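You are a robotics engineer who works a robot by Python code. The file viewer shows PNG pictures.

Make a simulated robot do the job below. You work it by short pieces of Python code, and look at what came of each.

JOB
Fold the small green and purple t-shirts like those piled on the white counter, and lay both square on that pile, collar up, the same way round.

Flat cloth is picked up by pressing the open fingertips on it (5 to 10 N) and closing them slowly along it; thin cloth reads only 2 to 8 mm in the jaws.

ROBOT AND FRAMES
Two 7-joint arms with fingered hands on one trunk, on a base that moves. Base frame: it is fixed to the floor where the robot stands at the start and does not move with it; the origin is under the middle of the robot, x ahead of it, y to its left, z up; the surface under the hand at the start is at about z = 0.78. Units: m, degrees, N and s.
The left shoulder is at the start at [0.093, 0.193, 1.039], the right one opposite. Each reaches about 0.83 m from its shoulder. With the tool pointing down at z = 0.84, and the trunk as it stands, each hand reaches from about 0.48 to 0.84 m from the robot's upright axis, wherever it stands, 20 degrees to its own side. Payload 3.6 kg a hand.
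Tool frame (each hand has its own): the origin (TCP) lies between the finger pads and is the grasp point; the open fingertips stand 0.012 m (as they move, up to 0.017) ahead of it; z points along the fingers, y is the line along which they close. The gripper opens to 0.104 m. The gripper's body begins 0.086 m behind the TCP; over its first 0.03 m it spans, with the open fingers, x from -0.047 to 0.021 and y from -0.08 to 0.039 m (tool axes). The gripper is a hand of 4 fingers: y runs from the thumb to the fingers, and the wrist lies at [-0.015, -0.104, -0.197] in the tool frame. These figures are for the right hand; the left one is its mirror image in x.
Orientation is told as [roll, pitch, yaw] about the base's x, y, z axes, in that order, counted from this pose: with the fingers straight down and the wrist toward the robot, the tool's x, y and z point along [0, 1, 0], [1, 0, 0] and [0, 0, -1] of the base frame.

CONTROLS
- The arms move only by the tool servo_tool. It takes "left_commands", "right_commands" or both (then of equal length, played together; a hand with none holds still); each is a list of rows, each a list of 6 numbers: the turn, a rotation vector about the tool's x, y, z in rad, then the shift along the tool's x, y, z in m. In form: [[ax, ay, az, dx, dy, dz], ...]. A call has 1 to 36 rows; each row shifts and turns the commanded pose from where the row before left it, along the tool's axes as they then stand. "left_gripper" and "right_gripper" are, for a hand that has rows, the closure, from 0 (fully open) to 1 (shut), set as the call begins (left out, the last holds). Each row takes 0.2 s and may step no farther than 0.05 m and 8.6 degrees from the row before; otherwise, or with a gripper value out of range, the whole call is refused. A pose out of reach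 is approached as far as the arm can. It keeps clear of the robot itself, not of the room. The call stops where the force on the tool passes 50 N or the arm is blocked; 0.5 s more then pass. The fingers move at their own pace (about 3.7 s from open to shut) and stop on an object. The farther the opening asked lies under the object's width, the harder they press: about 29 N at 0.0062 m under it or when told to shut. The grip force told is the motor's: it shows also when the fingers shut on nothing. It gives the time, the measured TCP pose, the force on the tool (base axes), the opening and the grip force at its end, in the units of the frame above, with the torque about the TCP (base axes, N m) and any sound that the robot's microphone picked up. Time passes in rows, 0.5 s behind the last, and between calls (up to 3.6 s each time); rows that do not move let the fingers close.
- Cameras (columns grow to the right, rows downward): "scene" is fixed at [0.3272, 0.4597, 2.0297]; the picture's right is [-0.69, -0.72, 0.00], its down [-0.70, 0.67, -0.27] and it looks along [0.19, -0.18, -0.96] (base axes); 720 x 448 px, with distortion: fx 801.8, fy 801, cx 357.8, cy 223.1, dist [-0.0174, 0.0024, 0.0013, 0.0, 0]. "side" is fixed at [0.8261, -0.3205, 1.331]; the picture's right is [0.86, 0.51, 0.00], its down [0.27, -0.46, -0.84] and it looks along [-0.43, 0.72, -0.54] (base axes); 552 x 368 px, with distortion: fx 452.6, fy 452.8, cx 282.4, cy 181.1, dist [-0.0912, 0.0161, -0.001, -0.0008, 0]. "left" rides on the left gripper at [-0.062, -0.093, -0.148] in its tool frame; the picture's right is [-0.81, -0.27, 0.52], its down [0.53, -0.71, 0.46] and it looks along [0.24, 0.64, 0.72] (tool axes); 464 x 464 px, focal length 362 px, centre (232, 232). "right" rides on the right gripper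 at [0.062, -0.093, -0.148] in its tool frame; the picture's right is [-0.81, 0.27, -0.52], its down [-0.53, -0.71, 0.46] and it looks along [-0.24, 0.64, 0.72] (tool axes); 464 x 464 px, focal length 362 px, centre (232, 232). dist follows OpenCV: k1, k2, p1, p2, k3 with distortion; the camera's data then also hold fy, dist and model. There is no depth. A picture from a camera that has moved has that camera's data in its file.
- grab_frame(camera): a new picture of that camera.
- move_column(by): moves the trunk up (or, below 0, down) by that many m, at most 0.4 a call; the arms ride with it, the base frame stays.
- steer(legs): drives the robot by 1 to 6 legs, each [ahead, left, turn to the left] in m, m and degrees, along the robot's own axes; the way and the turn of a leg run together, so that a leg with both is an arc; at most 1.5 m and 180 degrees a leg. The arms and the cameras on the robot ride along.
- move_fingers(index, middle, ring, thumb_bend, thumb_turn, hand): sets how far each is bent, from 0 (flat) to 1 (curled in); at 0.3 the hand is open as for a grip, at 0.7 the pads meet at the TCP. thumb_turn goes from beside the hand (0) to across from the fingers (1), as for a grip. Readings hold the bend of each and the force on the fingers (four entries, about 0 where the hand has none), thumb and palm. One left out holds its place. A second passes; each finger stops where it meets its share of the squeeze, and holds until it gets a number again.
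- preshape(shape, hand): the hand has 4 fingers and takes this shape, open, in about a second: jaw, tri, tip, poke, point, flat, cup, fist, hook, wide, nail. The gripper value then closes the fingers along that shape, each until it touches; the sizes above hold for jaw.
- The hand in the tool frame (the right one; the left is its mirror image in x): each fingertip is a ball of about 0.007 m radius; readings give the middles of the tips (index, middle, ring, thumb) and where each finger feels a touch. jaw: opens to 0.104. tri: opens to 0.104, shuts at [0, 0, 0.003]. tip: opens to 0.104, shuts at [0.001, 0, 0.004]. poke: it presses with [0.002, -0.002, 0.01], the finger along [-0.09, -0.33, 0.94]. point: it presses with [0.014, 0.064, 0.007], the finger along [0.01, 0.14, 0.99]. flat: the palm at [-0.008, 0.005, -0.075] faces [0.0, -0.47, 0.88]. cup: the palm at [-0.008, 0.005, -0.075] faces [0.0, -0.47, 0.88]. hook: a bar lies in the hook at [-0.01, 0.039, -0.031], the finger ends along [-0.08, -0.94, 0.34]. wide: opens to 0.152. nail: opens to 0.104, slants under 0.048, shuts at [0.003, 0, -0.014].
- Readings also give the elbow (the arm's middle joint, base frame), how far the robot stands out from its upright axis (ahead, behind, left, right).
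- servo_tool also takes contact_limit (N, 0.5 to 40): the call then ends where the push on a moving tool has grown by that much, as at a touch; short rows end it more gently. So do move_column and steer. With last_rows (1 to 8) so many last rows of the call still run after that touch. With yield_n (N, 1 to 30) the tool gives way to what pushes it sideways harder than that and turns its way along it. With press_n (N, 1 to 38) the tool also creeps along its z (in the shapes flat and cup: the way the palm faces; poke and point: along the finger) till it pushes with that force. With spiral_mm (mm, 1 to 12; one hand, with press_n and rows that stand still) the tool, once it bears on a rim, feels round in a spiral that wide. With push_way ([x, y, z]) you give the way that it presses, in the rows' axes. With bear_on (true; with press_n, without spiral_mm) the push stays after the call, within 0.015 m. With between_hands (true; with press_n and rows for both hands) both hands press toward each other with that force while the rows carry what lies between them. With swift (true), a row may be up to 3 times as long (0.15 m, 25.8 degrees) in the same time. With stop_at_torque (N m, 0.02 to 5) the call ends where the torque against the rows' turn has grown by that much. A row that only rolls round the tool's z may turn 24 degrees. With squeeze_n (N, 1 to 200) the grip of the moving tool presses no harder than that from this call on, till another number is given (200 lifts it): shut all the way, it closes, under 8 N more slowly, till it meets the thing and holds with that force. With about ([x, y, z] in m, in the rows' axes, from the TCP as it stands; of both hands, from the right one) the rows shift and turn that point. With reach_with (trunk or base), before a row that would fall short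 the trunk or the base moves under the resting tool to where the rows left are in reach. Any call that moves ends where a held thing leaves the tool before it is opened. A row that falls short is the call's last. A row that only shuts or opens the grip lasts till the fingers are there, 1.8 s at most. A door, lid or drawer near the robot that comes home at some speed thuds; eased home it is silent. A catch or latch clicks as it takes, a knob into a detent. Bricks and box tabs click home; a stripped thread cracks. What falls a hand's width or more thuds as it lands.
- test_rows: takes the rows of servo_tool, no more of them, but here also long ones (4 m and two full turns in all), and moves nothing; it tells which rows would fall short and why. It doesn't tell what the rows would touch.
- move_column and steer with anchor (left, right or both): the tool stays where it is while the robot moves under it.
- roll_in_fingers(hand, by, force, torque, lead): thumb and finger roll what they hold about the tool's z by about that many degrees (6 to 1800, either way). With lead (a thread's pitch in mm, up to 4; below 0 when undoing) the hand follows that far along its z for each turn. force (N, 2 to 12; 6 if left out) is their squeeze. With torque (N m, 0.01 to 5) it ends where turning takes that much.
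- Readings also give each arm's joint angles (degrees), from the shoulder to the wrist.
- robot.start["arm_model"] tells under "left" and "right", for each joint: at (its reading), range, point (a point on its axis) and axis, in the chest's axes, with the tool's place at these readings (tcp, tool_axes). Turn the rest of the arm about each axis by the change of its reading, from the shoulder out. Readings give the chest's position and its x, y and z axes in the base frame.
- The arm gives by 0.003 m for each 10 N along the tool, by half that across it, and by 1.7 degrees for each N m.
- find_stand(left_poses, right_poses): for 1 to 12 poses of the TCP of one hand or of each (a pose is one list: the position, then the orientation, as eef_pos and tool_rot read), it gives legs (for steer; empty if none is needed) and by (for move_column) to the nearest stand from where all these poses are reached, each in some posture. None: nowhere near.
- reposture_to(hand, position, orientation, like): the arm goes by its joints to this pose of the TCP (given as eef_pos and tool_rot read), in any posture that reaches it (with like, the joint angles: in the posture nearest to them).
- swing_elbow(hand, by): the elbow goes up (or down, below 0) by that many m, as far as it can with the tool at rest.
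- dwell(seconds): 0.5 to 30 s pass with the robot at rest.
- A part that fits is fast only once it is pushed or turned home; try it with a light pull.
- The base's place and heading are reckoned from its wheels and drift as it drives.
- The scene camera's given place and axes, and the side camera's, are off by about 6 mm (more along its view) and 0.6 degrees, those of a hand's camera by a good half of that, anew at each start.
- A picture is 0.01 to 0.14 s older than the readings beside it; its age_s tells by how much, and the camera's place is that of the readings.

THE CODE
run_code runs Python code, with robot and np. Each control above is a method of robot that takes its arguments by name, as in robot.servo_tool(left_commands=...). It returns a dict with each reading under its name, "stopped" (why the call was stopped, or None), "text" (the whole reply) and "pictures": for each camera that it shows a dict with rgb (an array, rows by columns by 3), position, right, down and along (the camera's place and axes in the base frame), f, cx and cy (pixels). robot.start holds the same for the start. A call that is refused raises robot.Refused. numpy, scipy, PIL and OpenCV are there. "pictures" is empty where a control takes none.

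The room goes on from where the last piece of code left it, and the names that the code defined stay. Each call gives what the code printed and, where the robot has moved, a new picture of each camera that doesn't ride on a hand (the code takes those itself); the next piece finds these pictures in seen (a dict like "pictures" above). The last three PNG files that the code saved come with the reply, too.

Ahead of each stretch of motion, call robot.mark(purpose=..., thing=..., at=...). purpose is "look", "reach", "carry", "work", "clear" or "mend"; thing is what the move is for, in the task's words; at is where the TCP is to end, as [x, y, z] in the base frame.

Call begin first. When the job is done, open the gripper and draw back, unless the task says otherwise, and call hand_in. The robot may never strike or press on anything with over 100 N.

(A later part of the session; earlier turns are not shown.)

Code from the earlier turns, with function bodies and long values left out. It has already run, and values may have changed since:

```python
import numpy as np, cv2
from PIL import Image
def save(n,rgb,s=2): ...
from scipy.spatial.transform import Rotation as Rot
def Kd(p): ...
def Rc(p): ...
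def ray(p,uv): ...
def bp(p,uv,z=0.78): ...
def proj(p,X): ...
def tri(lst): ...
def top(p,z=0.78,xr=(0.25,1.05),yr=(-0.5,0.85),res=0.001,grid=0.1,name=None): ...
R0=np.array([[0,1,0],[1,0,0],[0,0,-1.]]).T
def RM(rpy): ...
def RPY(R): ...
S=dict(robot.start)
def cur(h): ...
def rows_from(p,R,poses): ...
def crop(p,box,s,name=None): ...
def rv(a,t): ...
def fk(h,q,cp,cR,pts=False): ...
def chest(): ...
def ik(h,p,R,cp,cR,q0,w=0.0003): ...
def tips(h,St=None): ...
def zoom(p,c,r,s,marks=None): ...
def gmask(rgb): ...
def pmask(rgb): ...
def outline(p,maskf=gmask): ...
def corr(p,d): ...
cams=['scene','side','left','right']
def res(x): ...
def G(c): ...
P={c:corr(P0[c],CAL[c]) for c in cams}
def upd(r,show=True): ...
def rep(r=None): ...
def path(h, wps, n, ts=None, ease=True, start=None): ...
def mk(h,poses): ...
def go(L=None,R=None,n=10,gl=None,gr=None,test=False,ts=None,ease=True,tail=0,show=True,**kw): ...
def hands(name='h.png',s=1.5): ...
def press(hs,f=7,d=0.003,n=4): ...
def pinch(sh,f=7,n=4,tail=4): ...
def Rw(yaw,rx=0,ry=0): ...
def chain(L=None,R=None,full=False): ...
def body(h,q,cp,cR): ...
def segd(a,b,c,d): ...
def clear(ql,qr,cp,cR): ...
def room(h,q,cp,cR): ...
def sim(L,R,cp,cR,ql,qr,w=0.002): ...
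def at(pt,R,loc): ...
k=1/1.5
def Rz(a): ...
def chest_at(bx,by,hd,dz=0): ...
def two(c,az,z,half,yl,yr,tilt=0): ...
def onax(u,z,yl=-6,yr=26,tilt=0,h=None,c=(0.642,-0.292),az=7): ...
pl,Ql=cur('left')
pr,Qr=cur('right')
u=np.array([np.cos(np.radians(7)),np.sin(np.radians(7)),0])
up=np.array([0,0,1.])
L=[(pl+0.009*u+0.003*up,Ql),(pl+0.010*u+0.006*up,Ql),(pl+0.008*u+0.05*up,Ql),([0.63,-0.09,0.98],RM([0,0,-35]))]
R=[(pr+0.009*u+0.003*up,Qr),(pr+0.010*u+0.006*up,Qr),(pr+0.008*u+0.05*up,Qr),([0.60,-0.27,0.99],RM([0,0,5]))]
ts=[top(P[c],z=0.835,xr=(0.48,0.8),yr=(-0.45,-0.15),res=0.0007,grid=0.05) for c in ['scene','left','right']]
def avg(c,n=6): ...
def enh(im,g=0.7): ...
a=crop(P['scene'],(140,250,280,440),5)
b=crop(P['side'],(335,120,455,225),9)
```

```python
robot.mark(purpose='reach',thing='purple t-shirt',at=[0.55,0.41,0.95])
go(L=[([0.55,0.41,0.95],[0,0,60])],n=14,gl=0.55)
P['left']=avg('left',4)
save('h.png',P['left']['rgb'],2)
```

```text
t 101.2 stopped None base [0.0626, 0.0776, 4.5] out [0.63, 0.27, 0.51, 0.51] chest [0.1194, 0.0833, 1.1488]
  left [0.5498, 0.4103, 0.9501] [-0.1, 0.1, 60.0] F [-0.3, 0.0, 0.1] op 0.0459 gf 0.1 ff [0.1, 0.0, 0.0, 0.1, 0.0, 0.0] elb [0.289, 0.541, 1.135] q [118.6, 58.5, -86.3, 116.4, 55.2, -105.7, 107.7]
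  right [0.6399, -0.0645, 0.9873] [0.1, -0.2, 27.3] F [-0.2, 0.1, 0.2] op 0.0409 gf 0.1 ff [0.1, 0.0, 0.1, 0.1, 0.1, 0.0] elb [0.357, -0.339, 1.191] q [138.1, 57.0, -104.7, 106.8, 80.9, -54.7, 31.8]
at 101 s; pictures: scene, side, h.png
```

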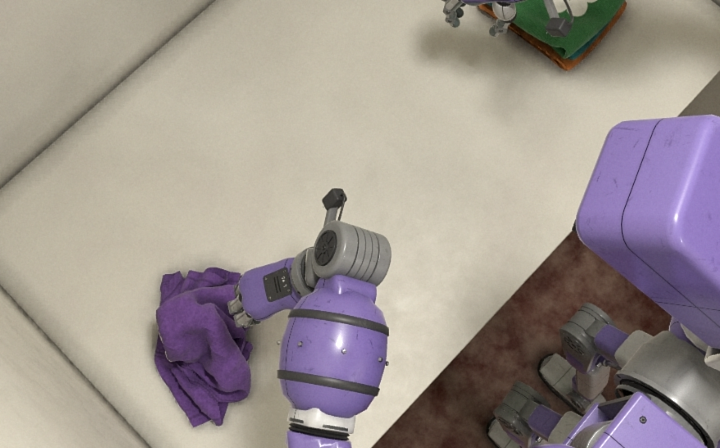

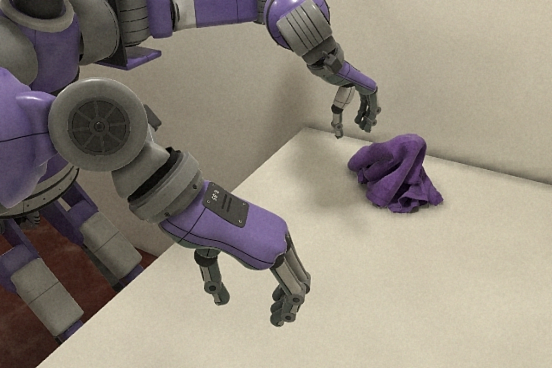

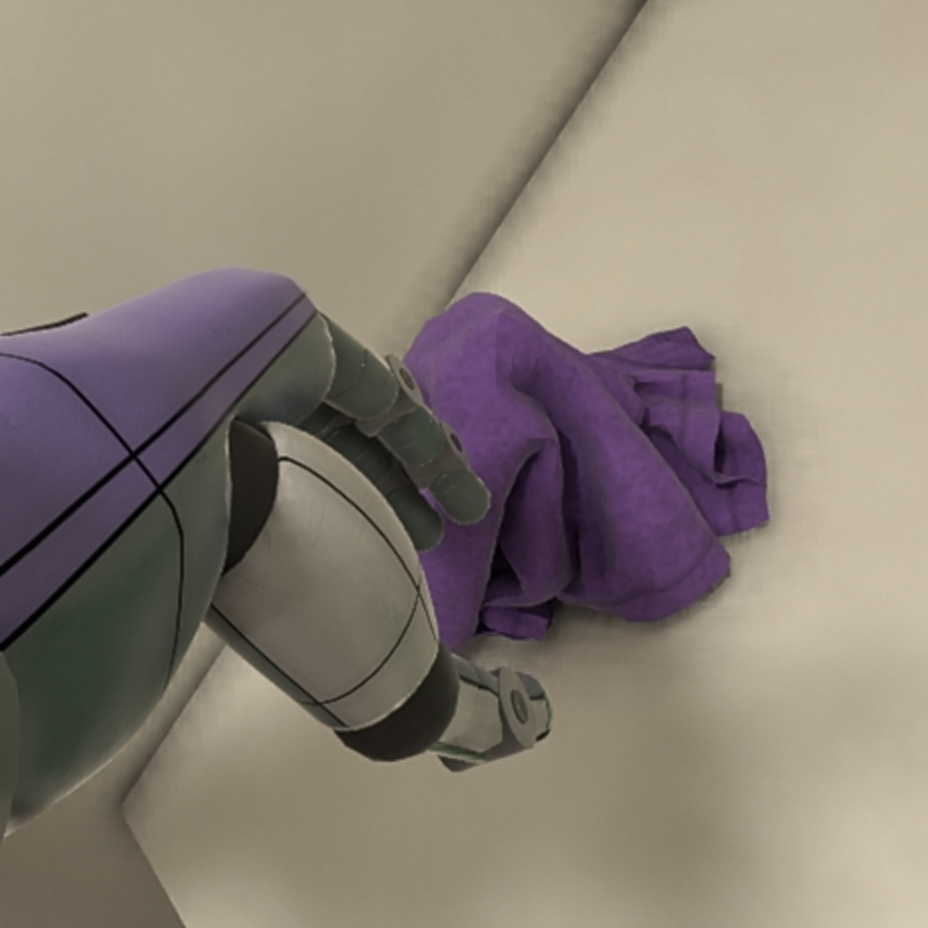

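```python
def enh2(im):
    x=im.astype(float)[...,[0,2]].mean(2); x=np.clip((x-20)/120,0,1); x=cv2.GaussianBlur(x,(0,0),1.5); x=x+1.5*(x-cv2.GaussianBlur(x,(0,0),10)); return np.repeat((np.clip(x,0,1)*255).astype(np.uint8)[...,None],3,2)
a=crop(P['left'],(195,135,395,335),5)
Image.fromarray(a).save('a.png');Image.fromarray(enh2(a)).save('b.png')
HL=dict(P['left'])
```

```text
at 101 s; pictures: a.png, b.png
```

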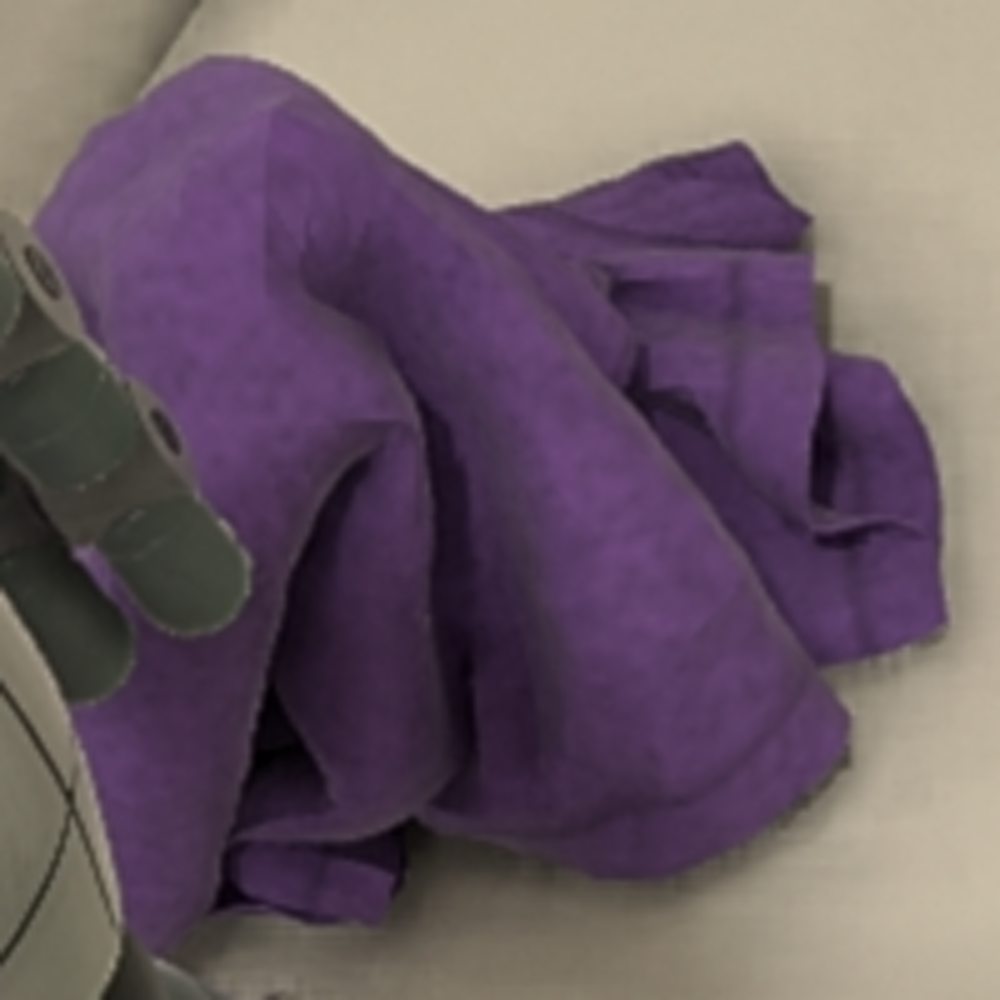

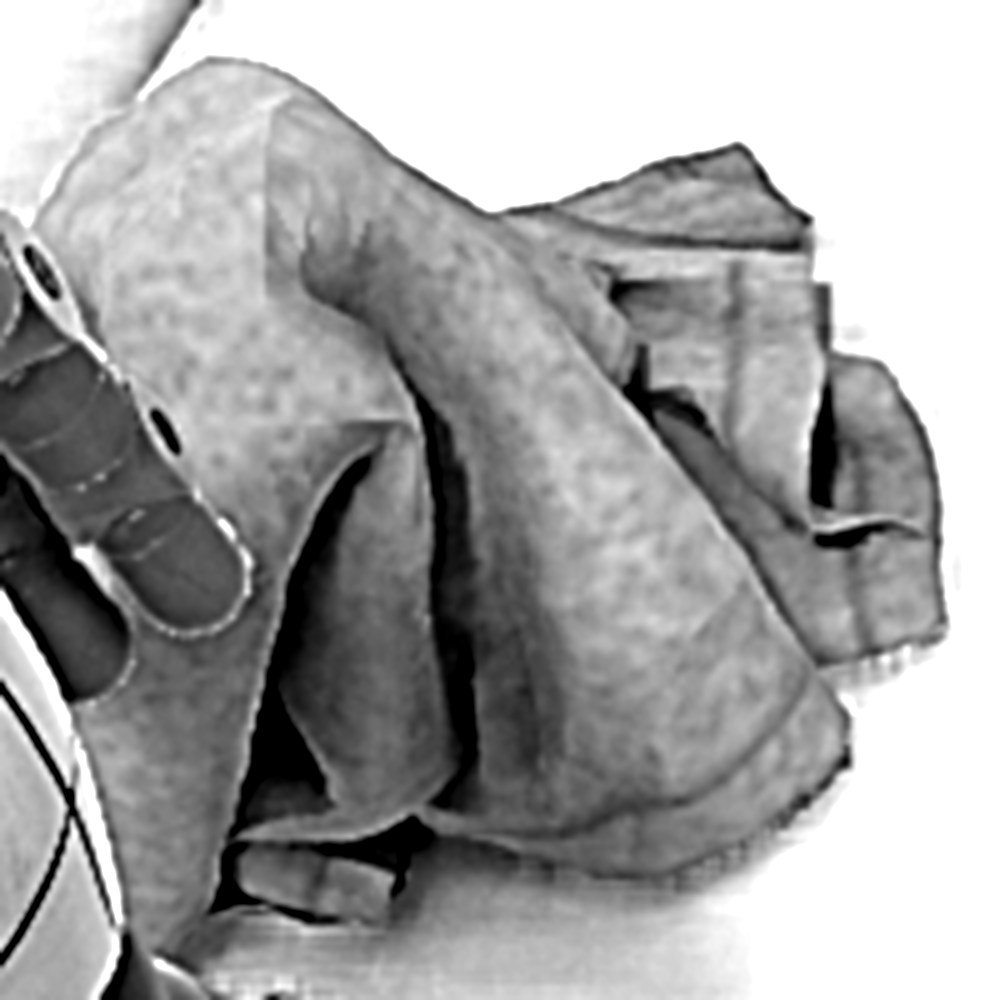

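```python
print(tri([(HL,(383.5,260.3)),(P['scene'],(239.7,273.3))]))
print(bp(HL,[(383.5,260.3),(359,267.5),(380,241),(365,280),(357,179),(343,163)],0.785).round(3))
sc=avg('scene')
ts=[top(p,z=0.786,xr=(0.56,0.76),yr=(0.37,0.57),res=0.0004,grid=0.02) for p in [sc,HL]]
Image.fromarray(np.hstack(ts)).save('t1.png')
```

```text
(array([0.64332766, 0.41588587, 0.79859597]), [array([-0.9,  1.5]), array([-0.6, -0.7])])
[[0.649 0.421 0.785]
 [0.633 0.436 0.785]
 [0.664 0.433 0.785]
 [0.626 0.426 0.785]
 [0.716 0.488 0.785]
 [0.73  0.513 0.785]]
at 101 s; pictures: t1.png
```

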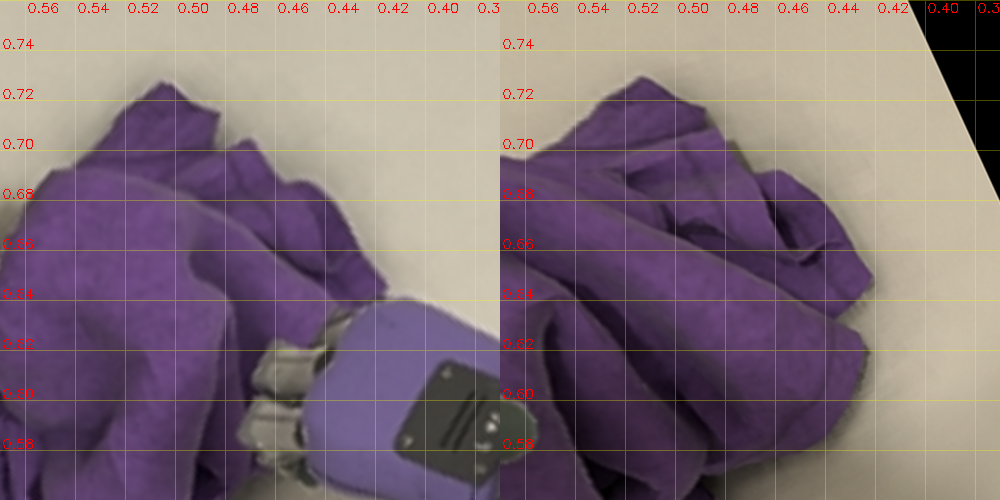

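```python
robot.mark(purpose='reach',thing='purple t-shirt',at=[0.659,0.432,0.797])
go(L=[([0.655,0.418,0.865],[0,0,42]),([0.66,0.432,0.803],[0,0,38])],n=10,ts=[2,3.2],gl=0.72,show=False)
press(['left'],d=0.005)
robot.mark(purpose='work',thing='purple t-shirt',at=[0.659,0.432,0.795])
pinch({'left':0.0},tail=3)
print(S['left_fingertips'])
hands()
```

```text
t 104.9 stopped None base [0.0626, 0.0776, 4.5] out [0.67, 0.27, 0.47, 0.51] chest [0.1193, 0.083, 1.1476]
  left [0.661, 0.4326, 0.7933] [0.2, -0.5, 38.0] F [-0.9, 0.8, 6.4] op 0.0297 gf 0.0 ff [0.0, 0.0, 0.0, 0.1, 1.0, 0.0] elb [0.325, 0.507, 1.075] q [105.1, 48.5, -94.3, 85.0, 41.8, -66.2, 85.7]
  right [0.6396, -0.0647, 0.9874] [0.1, -0.2, 27.3] F [-0.2, 0.1, 0.0] op 0.0409 gf 0.1 ff [0.1, 0.1, 0.0, 0.0, 0.1, 0.1] elb [0.357, -0.339, 1.19] q [138.3, 57.0, -104.6, 106.8, 81.0, -54.9, 31.8]
t 108.3 stopped None base [0.0626, 0.0776, 4.5] out [0.67, 0.27, 0.47, 0.51] chest [0.1193, 0.083, 1.1476]
  left [0.6607, 0.433, 0.7938] [0.3, -0.3, 38.0] F [-0.8, 1.1, 6.8] op 0.0 gf 29.2 ff [0.0, 0.1, 0.0, 0.0, 0.0, 0.0] elb [0.325, 0.508, 1.076] q [105.2, 48.5, -94.3, 85.0, 42.1, -66.3, 85.4]
  right [0.6396, -0.0648, 0.9875] [0.1, -0.2, 27.3] F [-0.1, -0.1, -0.1] op 0.0409 gf 0.0 ff [0.0, 0.1, 0.0, 0.0, 0.1, 0.1] elb [0.357, -0.339, 1.19] q [138.3, 57.0, -104.6, 106.8, 81.0, -54.9, 31.8]
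[[-0.0069, -0.0002, 0.003], [0.0099, 0.0025, 0.0036], [0.0282, -0.0006, -0.0003], [0.0013, -0.0037, 0.002]]
at 108 s; pictures: scene, side, h.png
```

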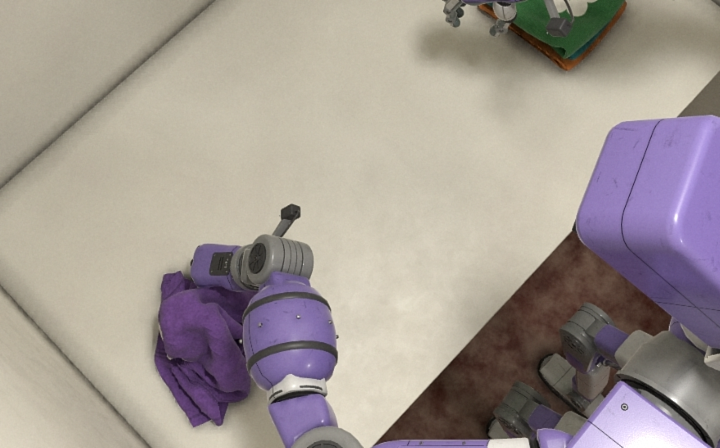

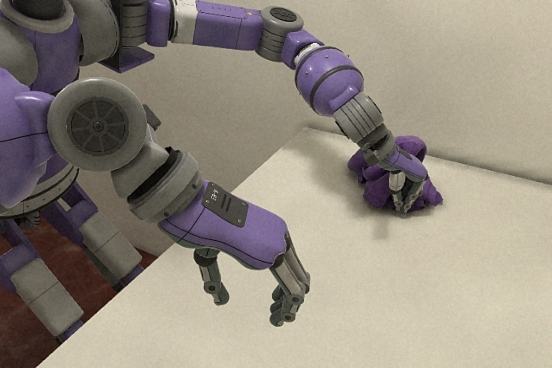

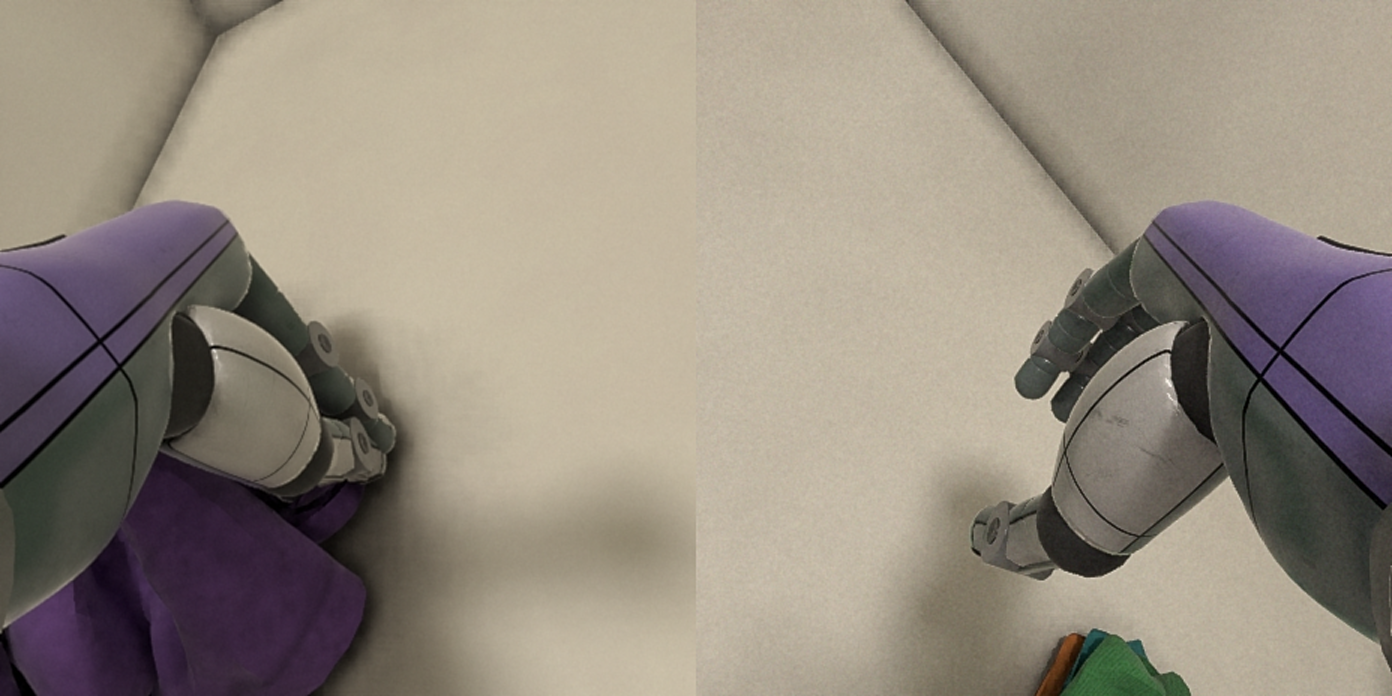

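```python
robot.mark(purpose='work',thing='purple t-shirt',at=[0.65,0.37,0.93])
go(L=[([0.662,0.42,0.83],[0,0,36]),([0.65,0.37,0.93],[0,0,25])],n=8)
hands()
```

```text
t 110.4 stopped None base [0.0626, 0.0776, 4.5] out [0.65, 0.27, 0.48, 0.51] chest [0.1198, 0.0832, 1.148]
  left [0.6503, 0.3699, 0.9262] [-0.4, 0.3, 25.2] F [-0.1, 0.1, -0.2] op 0.0 gf 29.5 ff [0.0, 0.1, 0.0, 0.0, 0.1, 0.1] elb [0.321, 0.518, 1.128] q [117.4, 51.4, -88.5, 99.5, 53.3, -76.8, 73.2]
  right [0.6401, -0.0646, 0.9872] [0.1, -0.1, 27.3] F [-0.2, 0.0, 0.1] op 0.0409 gf 0.0 ff [0.1, 0.0, 0.0, 0.0, 0.1, 0.1] elb [0.357, -0.339, 1.191] q [138.3, 57.0, -104.6, 106.8, 81.0, -54.8, 31.8]
at 111 s; pictures: scene, side, h.png
```

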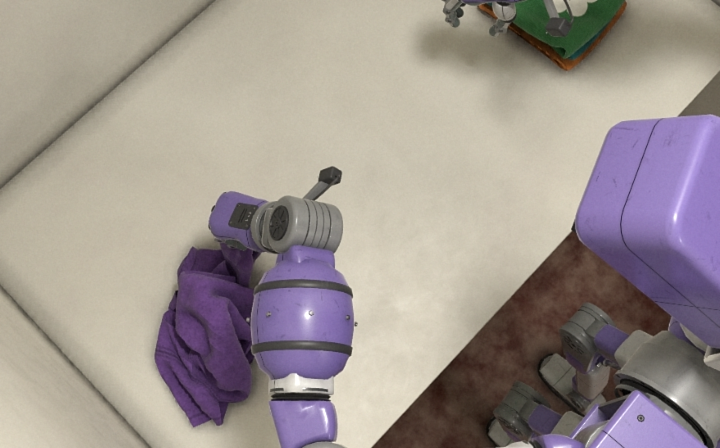

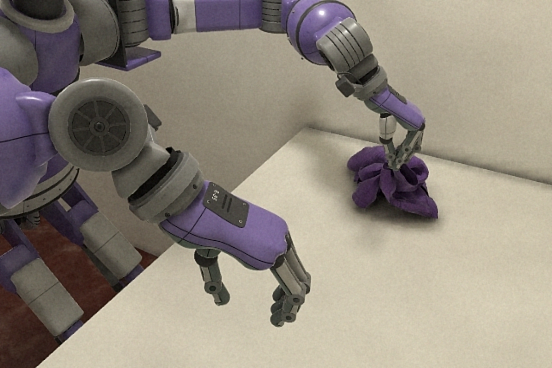

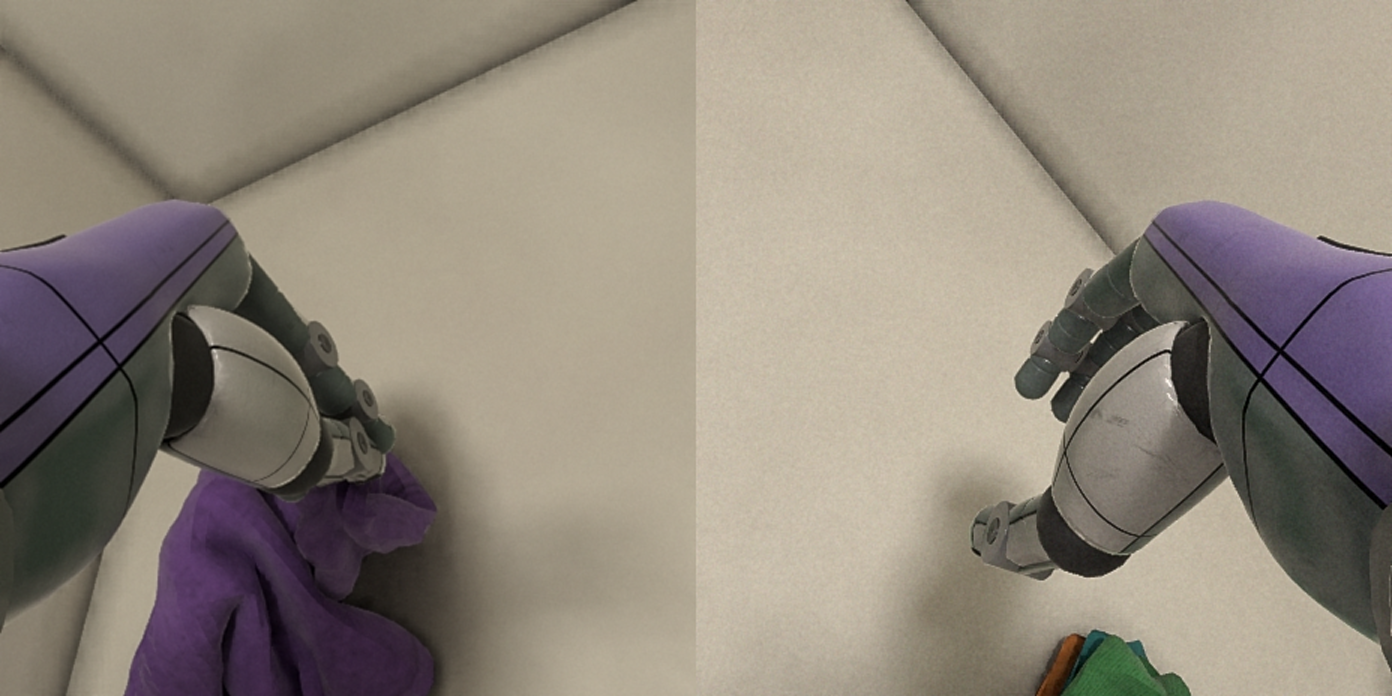

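```python
def Rt(yaw,lean=0,roll=0): return Rz(yaw)@Rot.from_euler('y',-lean,degrees=True).as_matrix()@Rot.from_euler('x',roll,degrees=True).as_matrix()@R0
L=[([0.62,0.32,1.15],Rt(10,18)),([0.59,0.27,1.37],Rt(0,38))]
R=[([0.62,-0.055,1.03],Rt(48,16)),([0.60,-0.04,1.08],Rt(66,32))]
sim(L,R,*chest(),S['left_joint angles'],S['right_joint angles'])
robot.mark(purpose='work',thing='purple t-shirt',at=L[-1][0])
go(L=L,R=R,n=18,ts=[1,2],tail=3)
hands()
save('a.png',P['side']['rgb'][:,200:520],3)
```

```text
0 0 [137  54 -78 114  60 -85  63] [135  68 -97 112  97 -41   0] [0.285 0.    0.   ] (np.float64(0.308), np.float64(0.103)) (np.float64(0.298), np.float64(0.082))
0 0 [154  45 -68 104  64 -85  52] [121  72 -81 107 133 -40 -42] [0.285 0.    0.   ] (np.float64(0.308), np.float64(0.136)) (np.float64(0.308), np.float64(0.073))
t 114.8 stopped None base [0.0626, 0.0776, 4.5] out [0.58, 0.27, 0.47, 0.55] chest [0.1196, 0.0832, 1.148]
  left [0.5887, 0.269, 1.3696] [0.5, -38.1, -0.4] F [-0.9, 0.4, -1.6] op 0.0 gf 29.4 ff [0.0, 0.0, 0.1, 0.1, 0.0, 0.0] elb [0.304, 0.491, 1.275] q [152.0, 44.5, -64.4, 103.9, 62.3, -86.6, 50.9]
  right [0.5997, -0.0403, 1.0804] [-0.1, -32.0, 66.1] F [0.2, -0.3, 0.0] op 0.0409 gf 0.0 ff [0.1, 0.1, 0.1, 0.0, 0.0, 0.0] elb [0.299, -0.384, 1.148] q [123.7, 71.8, -84.0, 107.2, 134.0, -38.8, -43.3]
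at 115 s; pictures: scene, side, h.png, a.png
```

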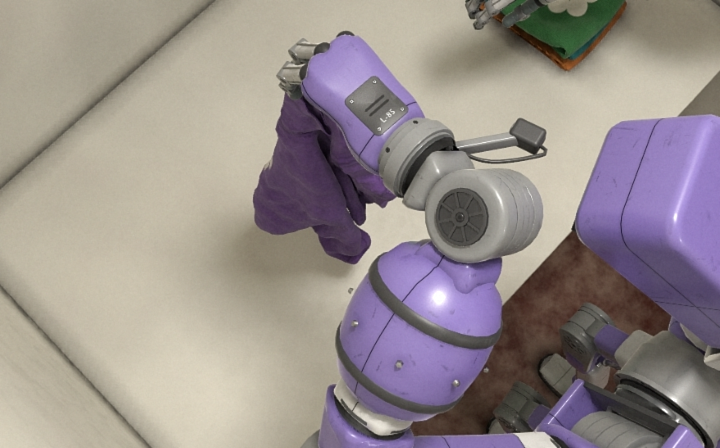

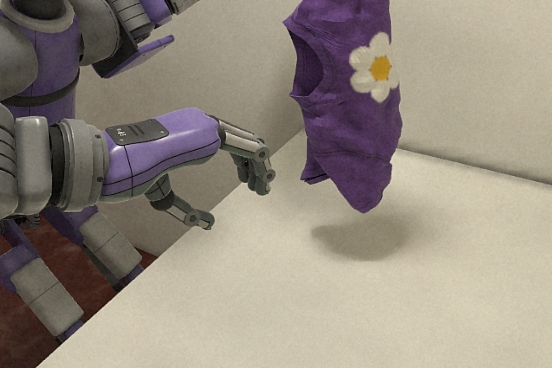

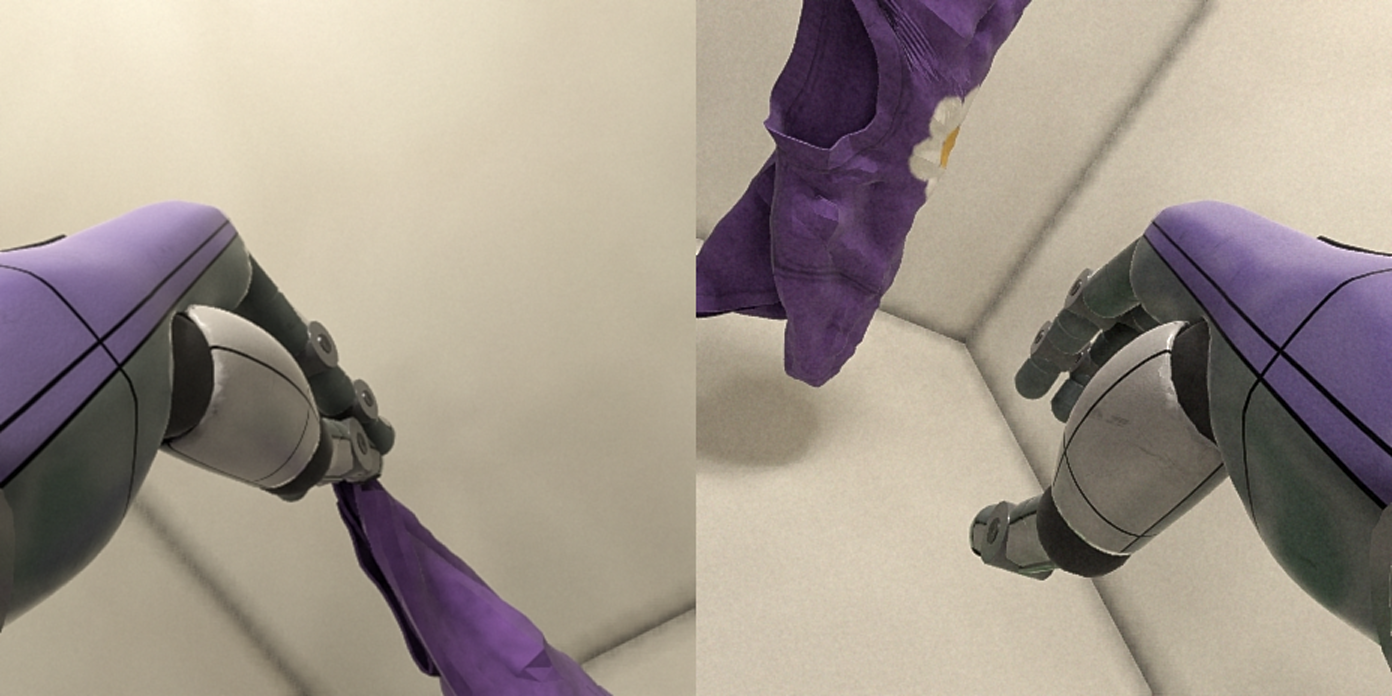

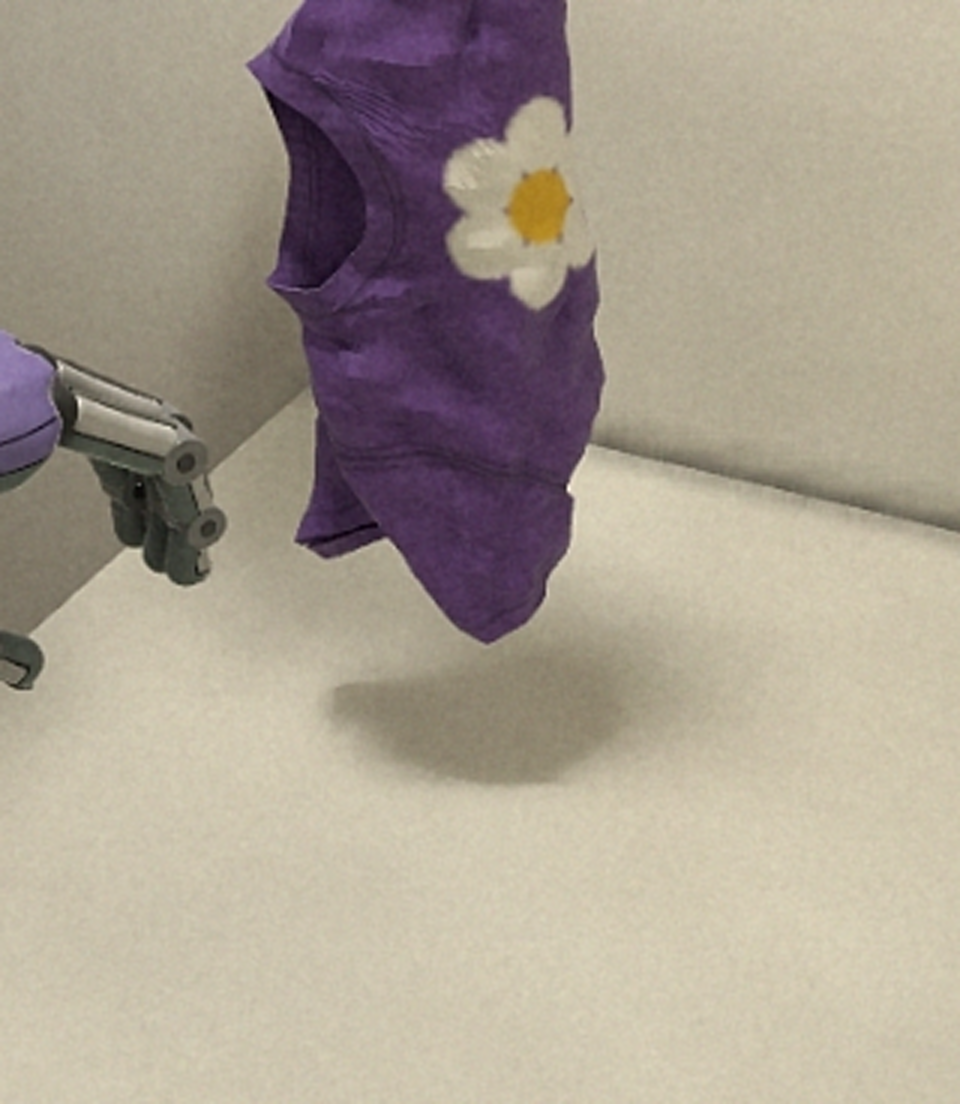

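```python
for c in cams: P[c]=avg(c,3)
print('low collar tip',tri([(P['side'],(289.5,94)),(P['right'],(46,82))]))
print('flower',tri([(P['side'],(379.7,68.5)),(P['right'],(169,98))]))
print('low seam',tri([(P['side'],(311,150)),(P['right'],(53,181))]))
print('low tip',tri([(P['side'],(363,213)),(P['right'],(80,257))]))
print('neck front',tri([(P['side'],(322,70)),(P['right'],(122,48))]))
a=crop(P['right'],(0,0,240,280),3);b=crop(P['scene'],(230,40,430,280),4)
Image.fromarray(a).save('a.png');Image.fromarray(b).save('b.png')
```

```text
low collar tip (array([0.51210979, 0.22683042, 1.0752347 ]), [array([0. , 0.2]), array([ 0.1, -0.3])])
flower (array([0.63190134, 0.27108399, 1.12253276]), [array([0.1, 0.4]), array([ 0.1, -0.5])])
low seam (array([0.55550561, 0.21781026, 0.99288539]), [array([-0.1,  2.2]), array([ 0.6, -3.2])])
low tip (array([0.6375901 , 0.25307323, 0.88559989]), [array([ 0.1, -0.5]), array([-0.1,  0.6])])
neck front (array([0.55898937, 0.22868853, 1.13058068]), [array([-2.2, -7.1]), array([-0.2, 11.6])])
at 118 s; pictures: a.png, b.png
```

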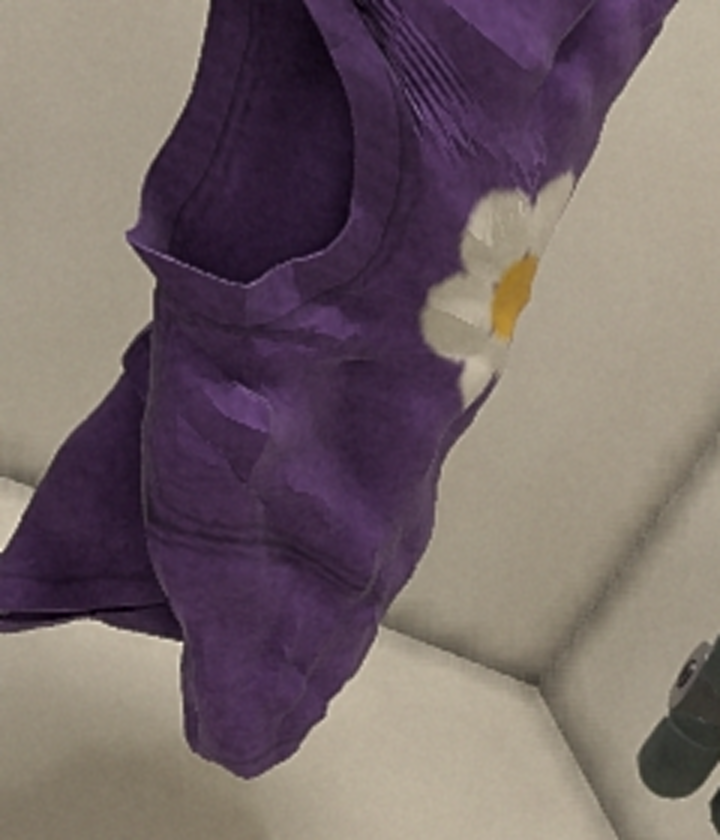

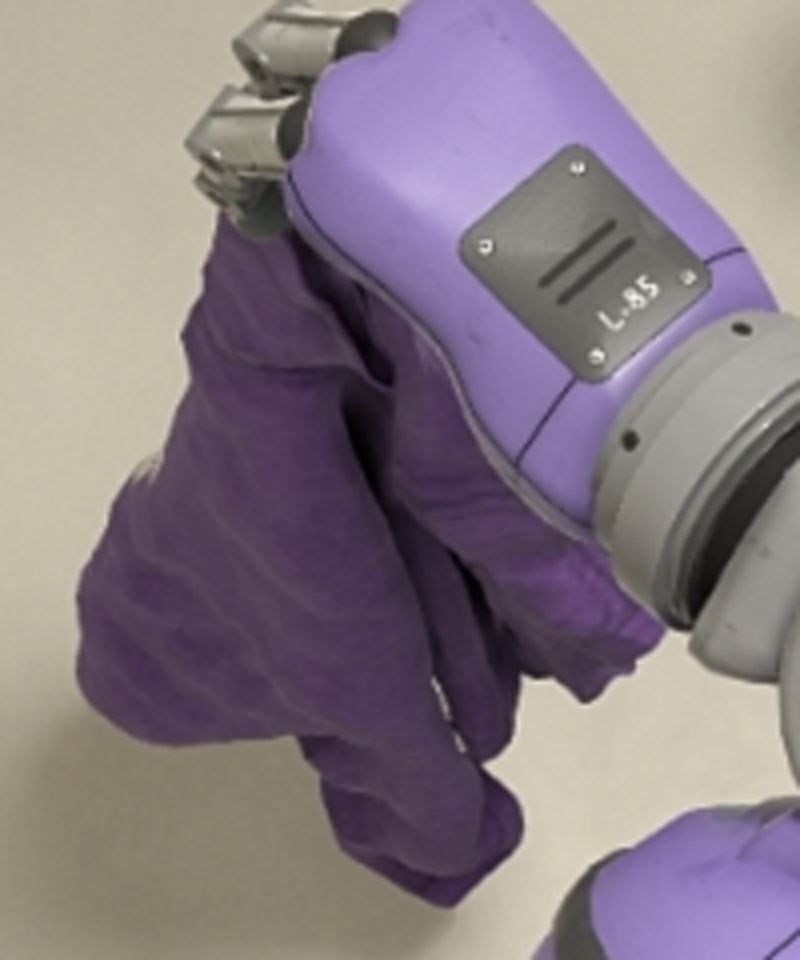

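```python
def Rside(az,down=0,spin=0):
    a=np.radians(az);d=np.radians(down); z=np.array([np.cos(a)*np.cos(d),np.sin(a)*np.cos(d),-np.sin(d)]); y=np.array([-np.sin(a),np.cos(a),0]); x=np.cross(y,z)
    return np.c_[x,y,z]@Rot.from_euler('z',spin,degrees=True).as_matrix()
for az,dn,yl in [(50,25,30),(40,30,20),(60,20,40)]:
    Q=Rside(az,dn); sh=np.array([0.64,0.27,1.29])+Rz(yl)@np.array([-0.044,-0.028,-0.10])
    R=[(np.array([0.58,0.04,1.15]),Rot.from_matrix(np.array([cur('right')[1],Q])).mean().as_matrix()),(sh-0.08*Q[:,2],Q),(sh+0.025*Q[:,2],Q)]
    L=[([0.62,0.27,1.33],Rt(yl/2,38)),([0.64,0.27,1.29],Rt(yl,38)),([0.64,0.27,1.29],Rt(yl,38))]
    print(az,dn,sh.round(3),chain(L,R)); sim(L,R,*chest(),S['left_joint angles'],S['right_joint angles'])
```

```text
50 25 [0.616 0.224 1.19 ] ok
0 0 [151  39 -72 105  50 -96  64] [123  62 -73 109 134 -42 -73] [0.188 6.    4.   ] (np.float64(0.308), np.float64(0.164)) (np.float64(0.308), np.float64(0.1))
0 0 [ 149   31  -79  102   41 -107   75] [130  39 -69  99 129 -49 -99] [0.019 6.    4.   ] (np.float64(0.308), np.float64(0.199)) (np.float64(0.308), np.float64(0.191))
0 0 [ 149   31  -79  102   41 -107   75] [ 125   24  -72   82  126  -48 -108] [0.054 6.    4.   ] (np.float64(0.308), np.float64(0.199)) (np.float64(0.308), np.float64(0.265))
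40 30 [0.608 0.229 1.19 ] ok
0 0 [149  41 -70 106  52 -91  61] [129  62 -78 111 128 -41 -62] [0.192 6.    4.   ] (np.float64(0.308), np.float64(0.153)) (np.float64(0.308), np.float64(0.1))
0 0 [147  37 -76 106  44 -98  70] [140  37 -76 104 118 -44 -76] [4.e-03 6.e+00 4.e+00] (np.float64(0.308), np.float64(0.172)) (np.float64(0.308), np.float64(0.198))
0 0 [147  37 -76 106  44 -98  70] [132  25 -79  88 116 -41 -87] [0.048 6.    4.   ] (np.float64(0.308), np.float64(0.172)) (np.float64(0.308), np.float64(0.26))
60 20 [0.624 0.22  1.19 ] ok
0 0 [ 152   36  -74  103   48 -100   67] [118  62 -68 107 141 -44 -83] [0.185 6.    4.   ] (np.float64(0.308), np.float64(0.176)) (np.float64(0.308), np.float64(0.101))
0 0 [ 153   25  -86   96   43 -113   81] [ 122   37  -62   90  138  -59 -119] [0.033 6.    4.   ] (np.float64(0.308), np.float64(0.228)) (np.float64(0.308), np.float64(0.2))
0 0 [ 153   25  -87   96   43 -113   81] [ 121   20  -66   72  134  -58 -126] [0.061 6.    4.   ] (np.float64(0.308), np.float64(0.228)) (np.float64(0.308), np.float64(0.283))
at 118 s; pictures: scene, side
```

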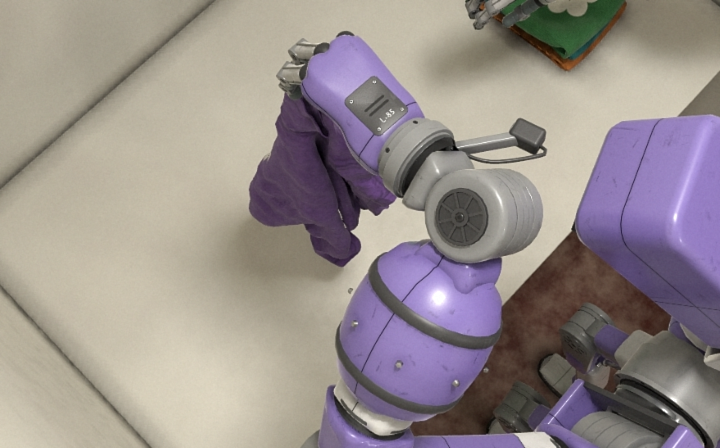

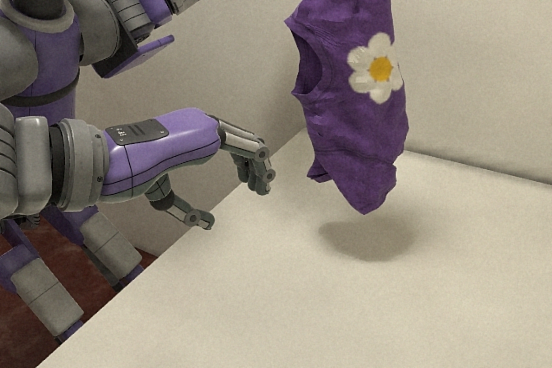

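```python
for az,dn,yl,ln in [(45,10,25,22),(45,5,25,30),(40,5,20,20),(45,12,25,12)]:
    Q=Rside(az,dn); pl=np.array([0.635,0.29,1.295]); sh=pl+Rz(yl)@np.array([-0.044,-0.028,-0.10])
    R=[(np.array([0.58,0.04,1.13]),Rot.from_matrix(np.array([cur('right')[1],Q])).mean().as_matrix()),(sh-0.08*Q[:,2],Q),(sh+0.025*Q[:,2],Q)]
    L=[([0.62,0.28,1.33],Rt(yl/2,(38+ln)/2)),(pl,Rt(yl,ln)),(pl,Rt(yl,ln))]
    print(az,dn,yl,ln,sh.round(3),chain(L,R)); sim(L,R,*chest(),S['left_joint angles'],S['right_joint angles'])
```

```text
45 10 25 22 [0.607 0.246 1.195] ok
0 0 [152  38 -71  98  58 -95  57] [118  67 -74 118 129 -29 -75] [0.232 6.    4.   ] (np.float64(0.308), np.float64(0.165)) (np.float64(0.308), np.float64(0.086))
0 0 [ 151   33  -75   90   57 -104   64] [126  44 -74 116 112 -24 -92] [0.111 6.    4.   ] (np.float64(0.308), np.float64(0.191)) (np.float64(0.308), np.float64(0.169))
0 0 [ 151   33  -75   90   57 -104   64] [ 121   26  -72   94  114  -28 -105] [0.065 5.    5.   ] (np.float64(0.308), np.float64(0.191)) (np.float64(0.308), np.float64(0.253))
45 5 25 30 [0.607 0.246 1.195] ok
0 0 [151  40 -71 102  55 -94  60] [116  68 -73 119 129 -26 -77] [0.227 6.    4.   ] (np.float64(0.308), np.float64(0.158)) (np.float64(0.306), np.float64(0.083))
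0 0 [ 150   35  -76   98   51 -103   68] [123  45 -74 118 109 -19 -96] [0.102 6.    4.   ] (np.float64(0.308), np.float64(0.179)) (np.float64(0.308), np.float64(0.164))
0 0 [ 150   35  -76   98   51 -103   68] [ 118   27  -71   95  113  -24 -109] [0.063 5.    5.   ] (np.float64(0.308), np.float64(0.179)) (np.float64(0.305), np.float64(0.25))
40 5 20 20 [0.603 0.249 1.195] ok
0 0 [151  39 -70  97  60 -94  55] [121  68 -77 121 122 -24 -69] [0.238 6.    4.   ] (np.float64(0.308), np.float64(0.162)) (np.float64(0.308), np.float64(0.082))
0 0 [ 150   34  -73   89   61 -101   59] [122  43 -72 123  76 -21 -63] [0.123 5.    5.   ] (np.float64(0.308), np.float64(0.184)) (np.float64(0.308), np.float64(0.171))
0 0 [ 150   34  -73   89   61 -101   59] [118  27 -71 100  91 -22 -87] [0.064 5.    5.   ] (np.float64(0.308), np.float64(0.184)) (np.float64(0.305), np.float64(0.25))
45 12 25 12 [0.607 0.246 1.195] ok
0 0 [153  36 -70  92  62 -97  55] [119  66 -74 117 129 -30 -74] [0.241 6.    4.   ] (np.float64(0.308), np.float64(0.174)) (np.float64(0.308), np.float64(0.087))
0 0 [ 152   29  -74   79   64 -106   59] [128  43 -74 114 113 -27 -91] [0.117 5.    5.   ] (np.float64(0.308), np.float64(0.208)) (np.float64(0.308), np.float64(0.172))
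0 0 [ 152   29  -74   79   64 -106   59] [ 122   26  -73   93  115  -29 -104] [0.067 5.    5.   ] (np.float64(0.308), np.float64(0.208)) (np.float64(0.308), np.float64(0.255))
at 118 s; pictures: scene, side
```

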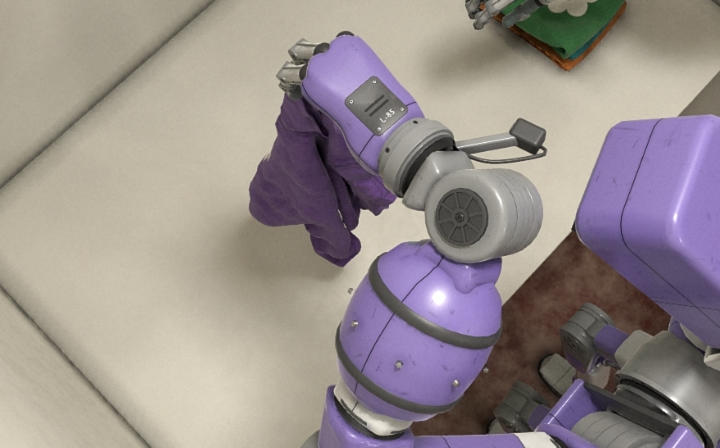

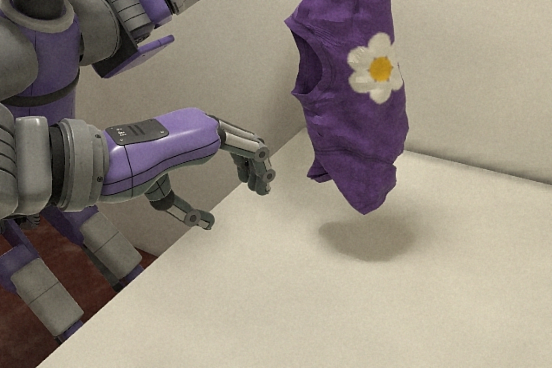

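```python
Q=Rside(45,12); pl=np.array([0.635,0.29,1.275]); sh=pl+Rz(25)@np.array([-0.044,-0.028,-0.10])
R=[(np.array([0.575,0.05,1.13]),Rot.from_matrix(np.array([cur('right')[1],Q])).mean().as_matrix()),(sh-0.095*Q[:,2],Q)]
L=[([0.615,0.28,1.32],Rt(12,33)),(pl,Rt(25,28))]
robot.mark(purpose='reach',thing='purple t-shirt',at=list(R[-1][0]))
go(L=L,R=R,n=17,ts=[1,2],gr=0.35,tail=2)
hands()
save('a.png',P['side']['rgb'][:260,200:480],4)
```

```text
t 121.7 stopped None base [0.0626, 0.0776, 4.5] out [0.61, 0.27, 0.42, 0.47] chest [0.1197, 0.0831, 1.1483]
  left [0.6346, 0.2891, 1.2745] [-0.3, -27.6, 24.9] F [-0.2, 0.1, -1.2] op 0.0 gf 28.8 ff [0.0, 0.0, 0.0, 0.0, 0.0, 0.0] elb [0.344, 0.456, 1.268] q [147.6, 36.1, -75.5, 99.7, 51.7, -103.0, 69.1]
  right [0.5416, 0.1803, 1.1948] [-78.2, -0.2, 134.9] F [0.0, -0.3, -0.2] op 0.0693 gf 0.1 ff [0.1, 0.0, 0.0, 0.1, 0.1, 0.1] elb [0.401, -0.295, 1.172] q [126.9, 46.4, -75.9, 118.8, 111.7, -23.7, -90.7]
at 122 s; pictures: scene, side, h.png, a.png
```

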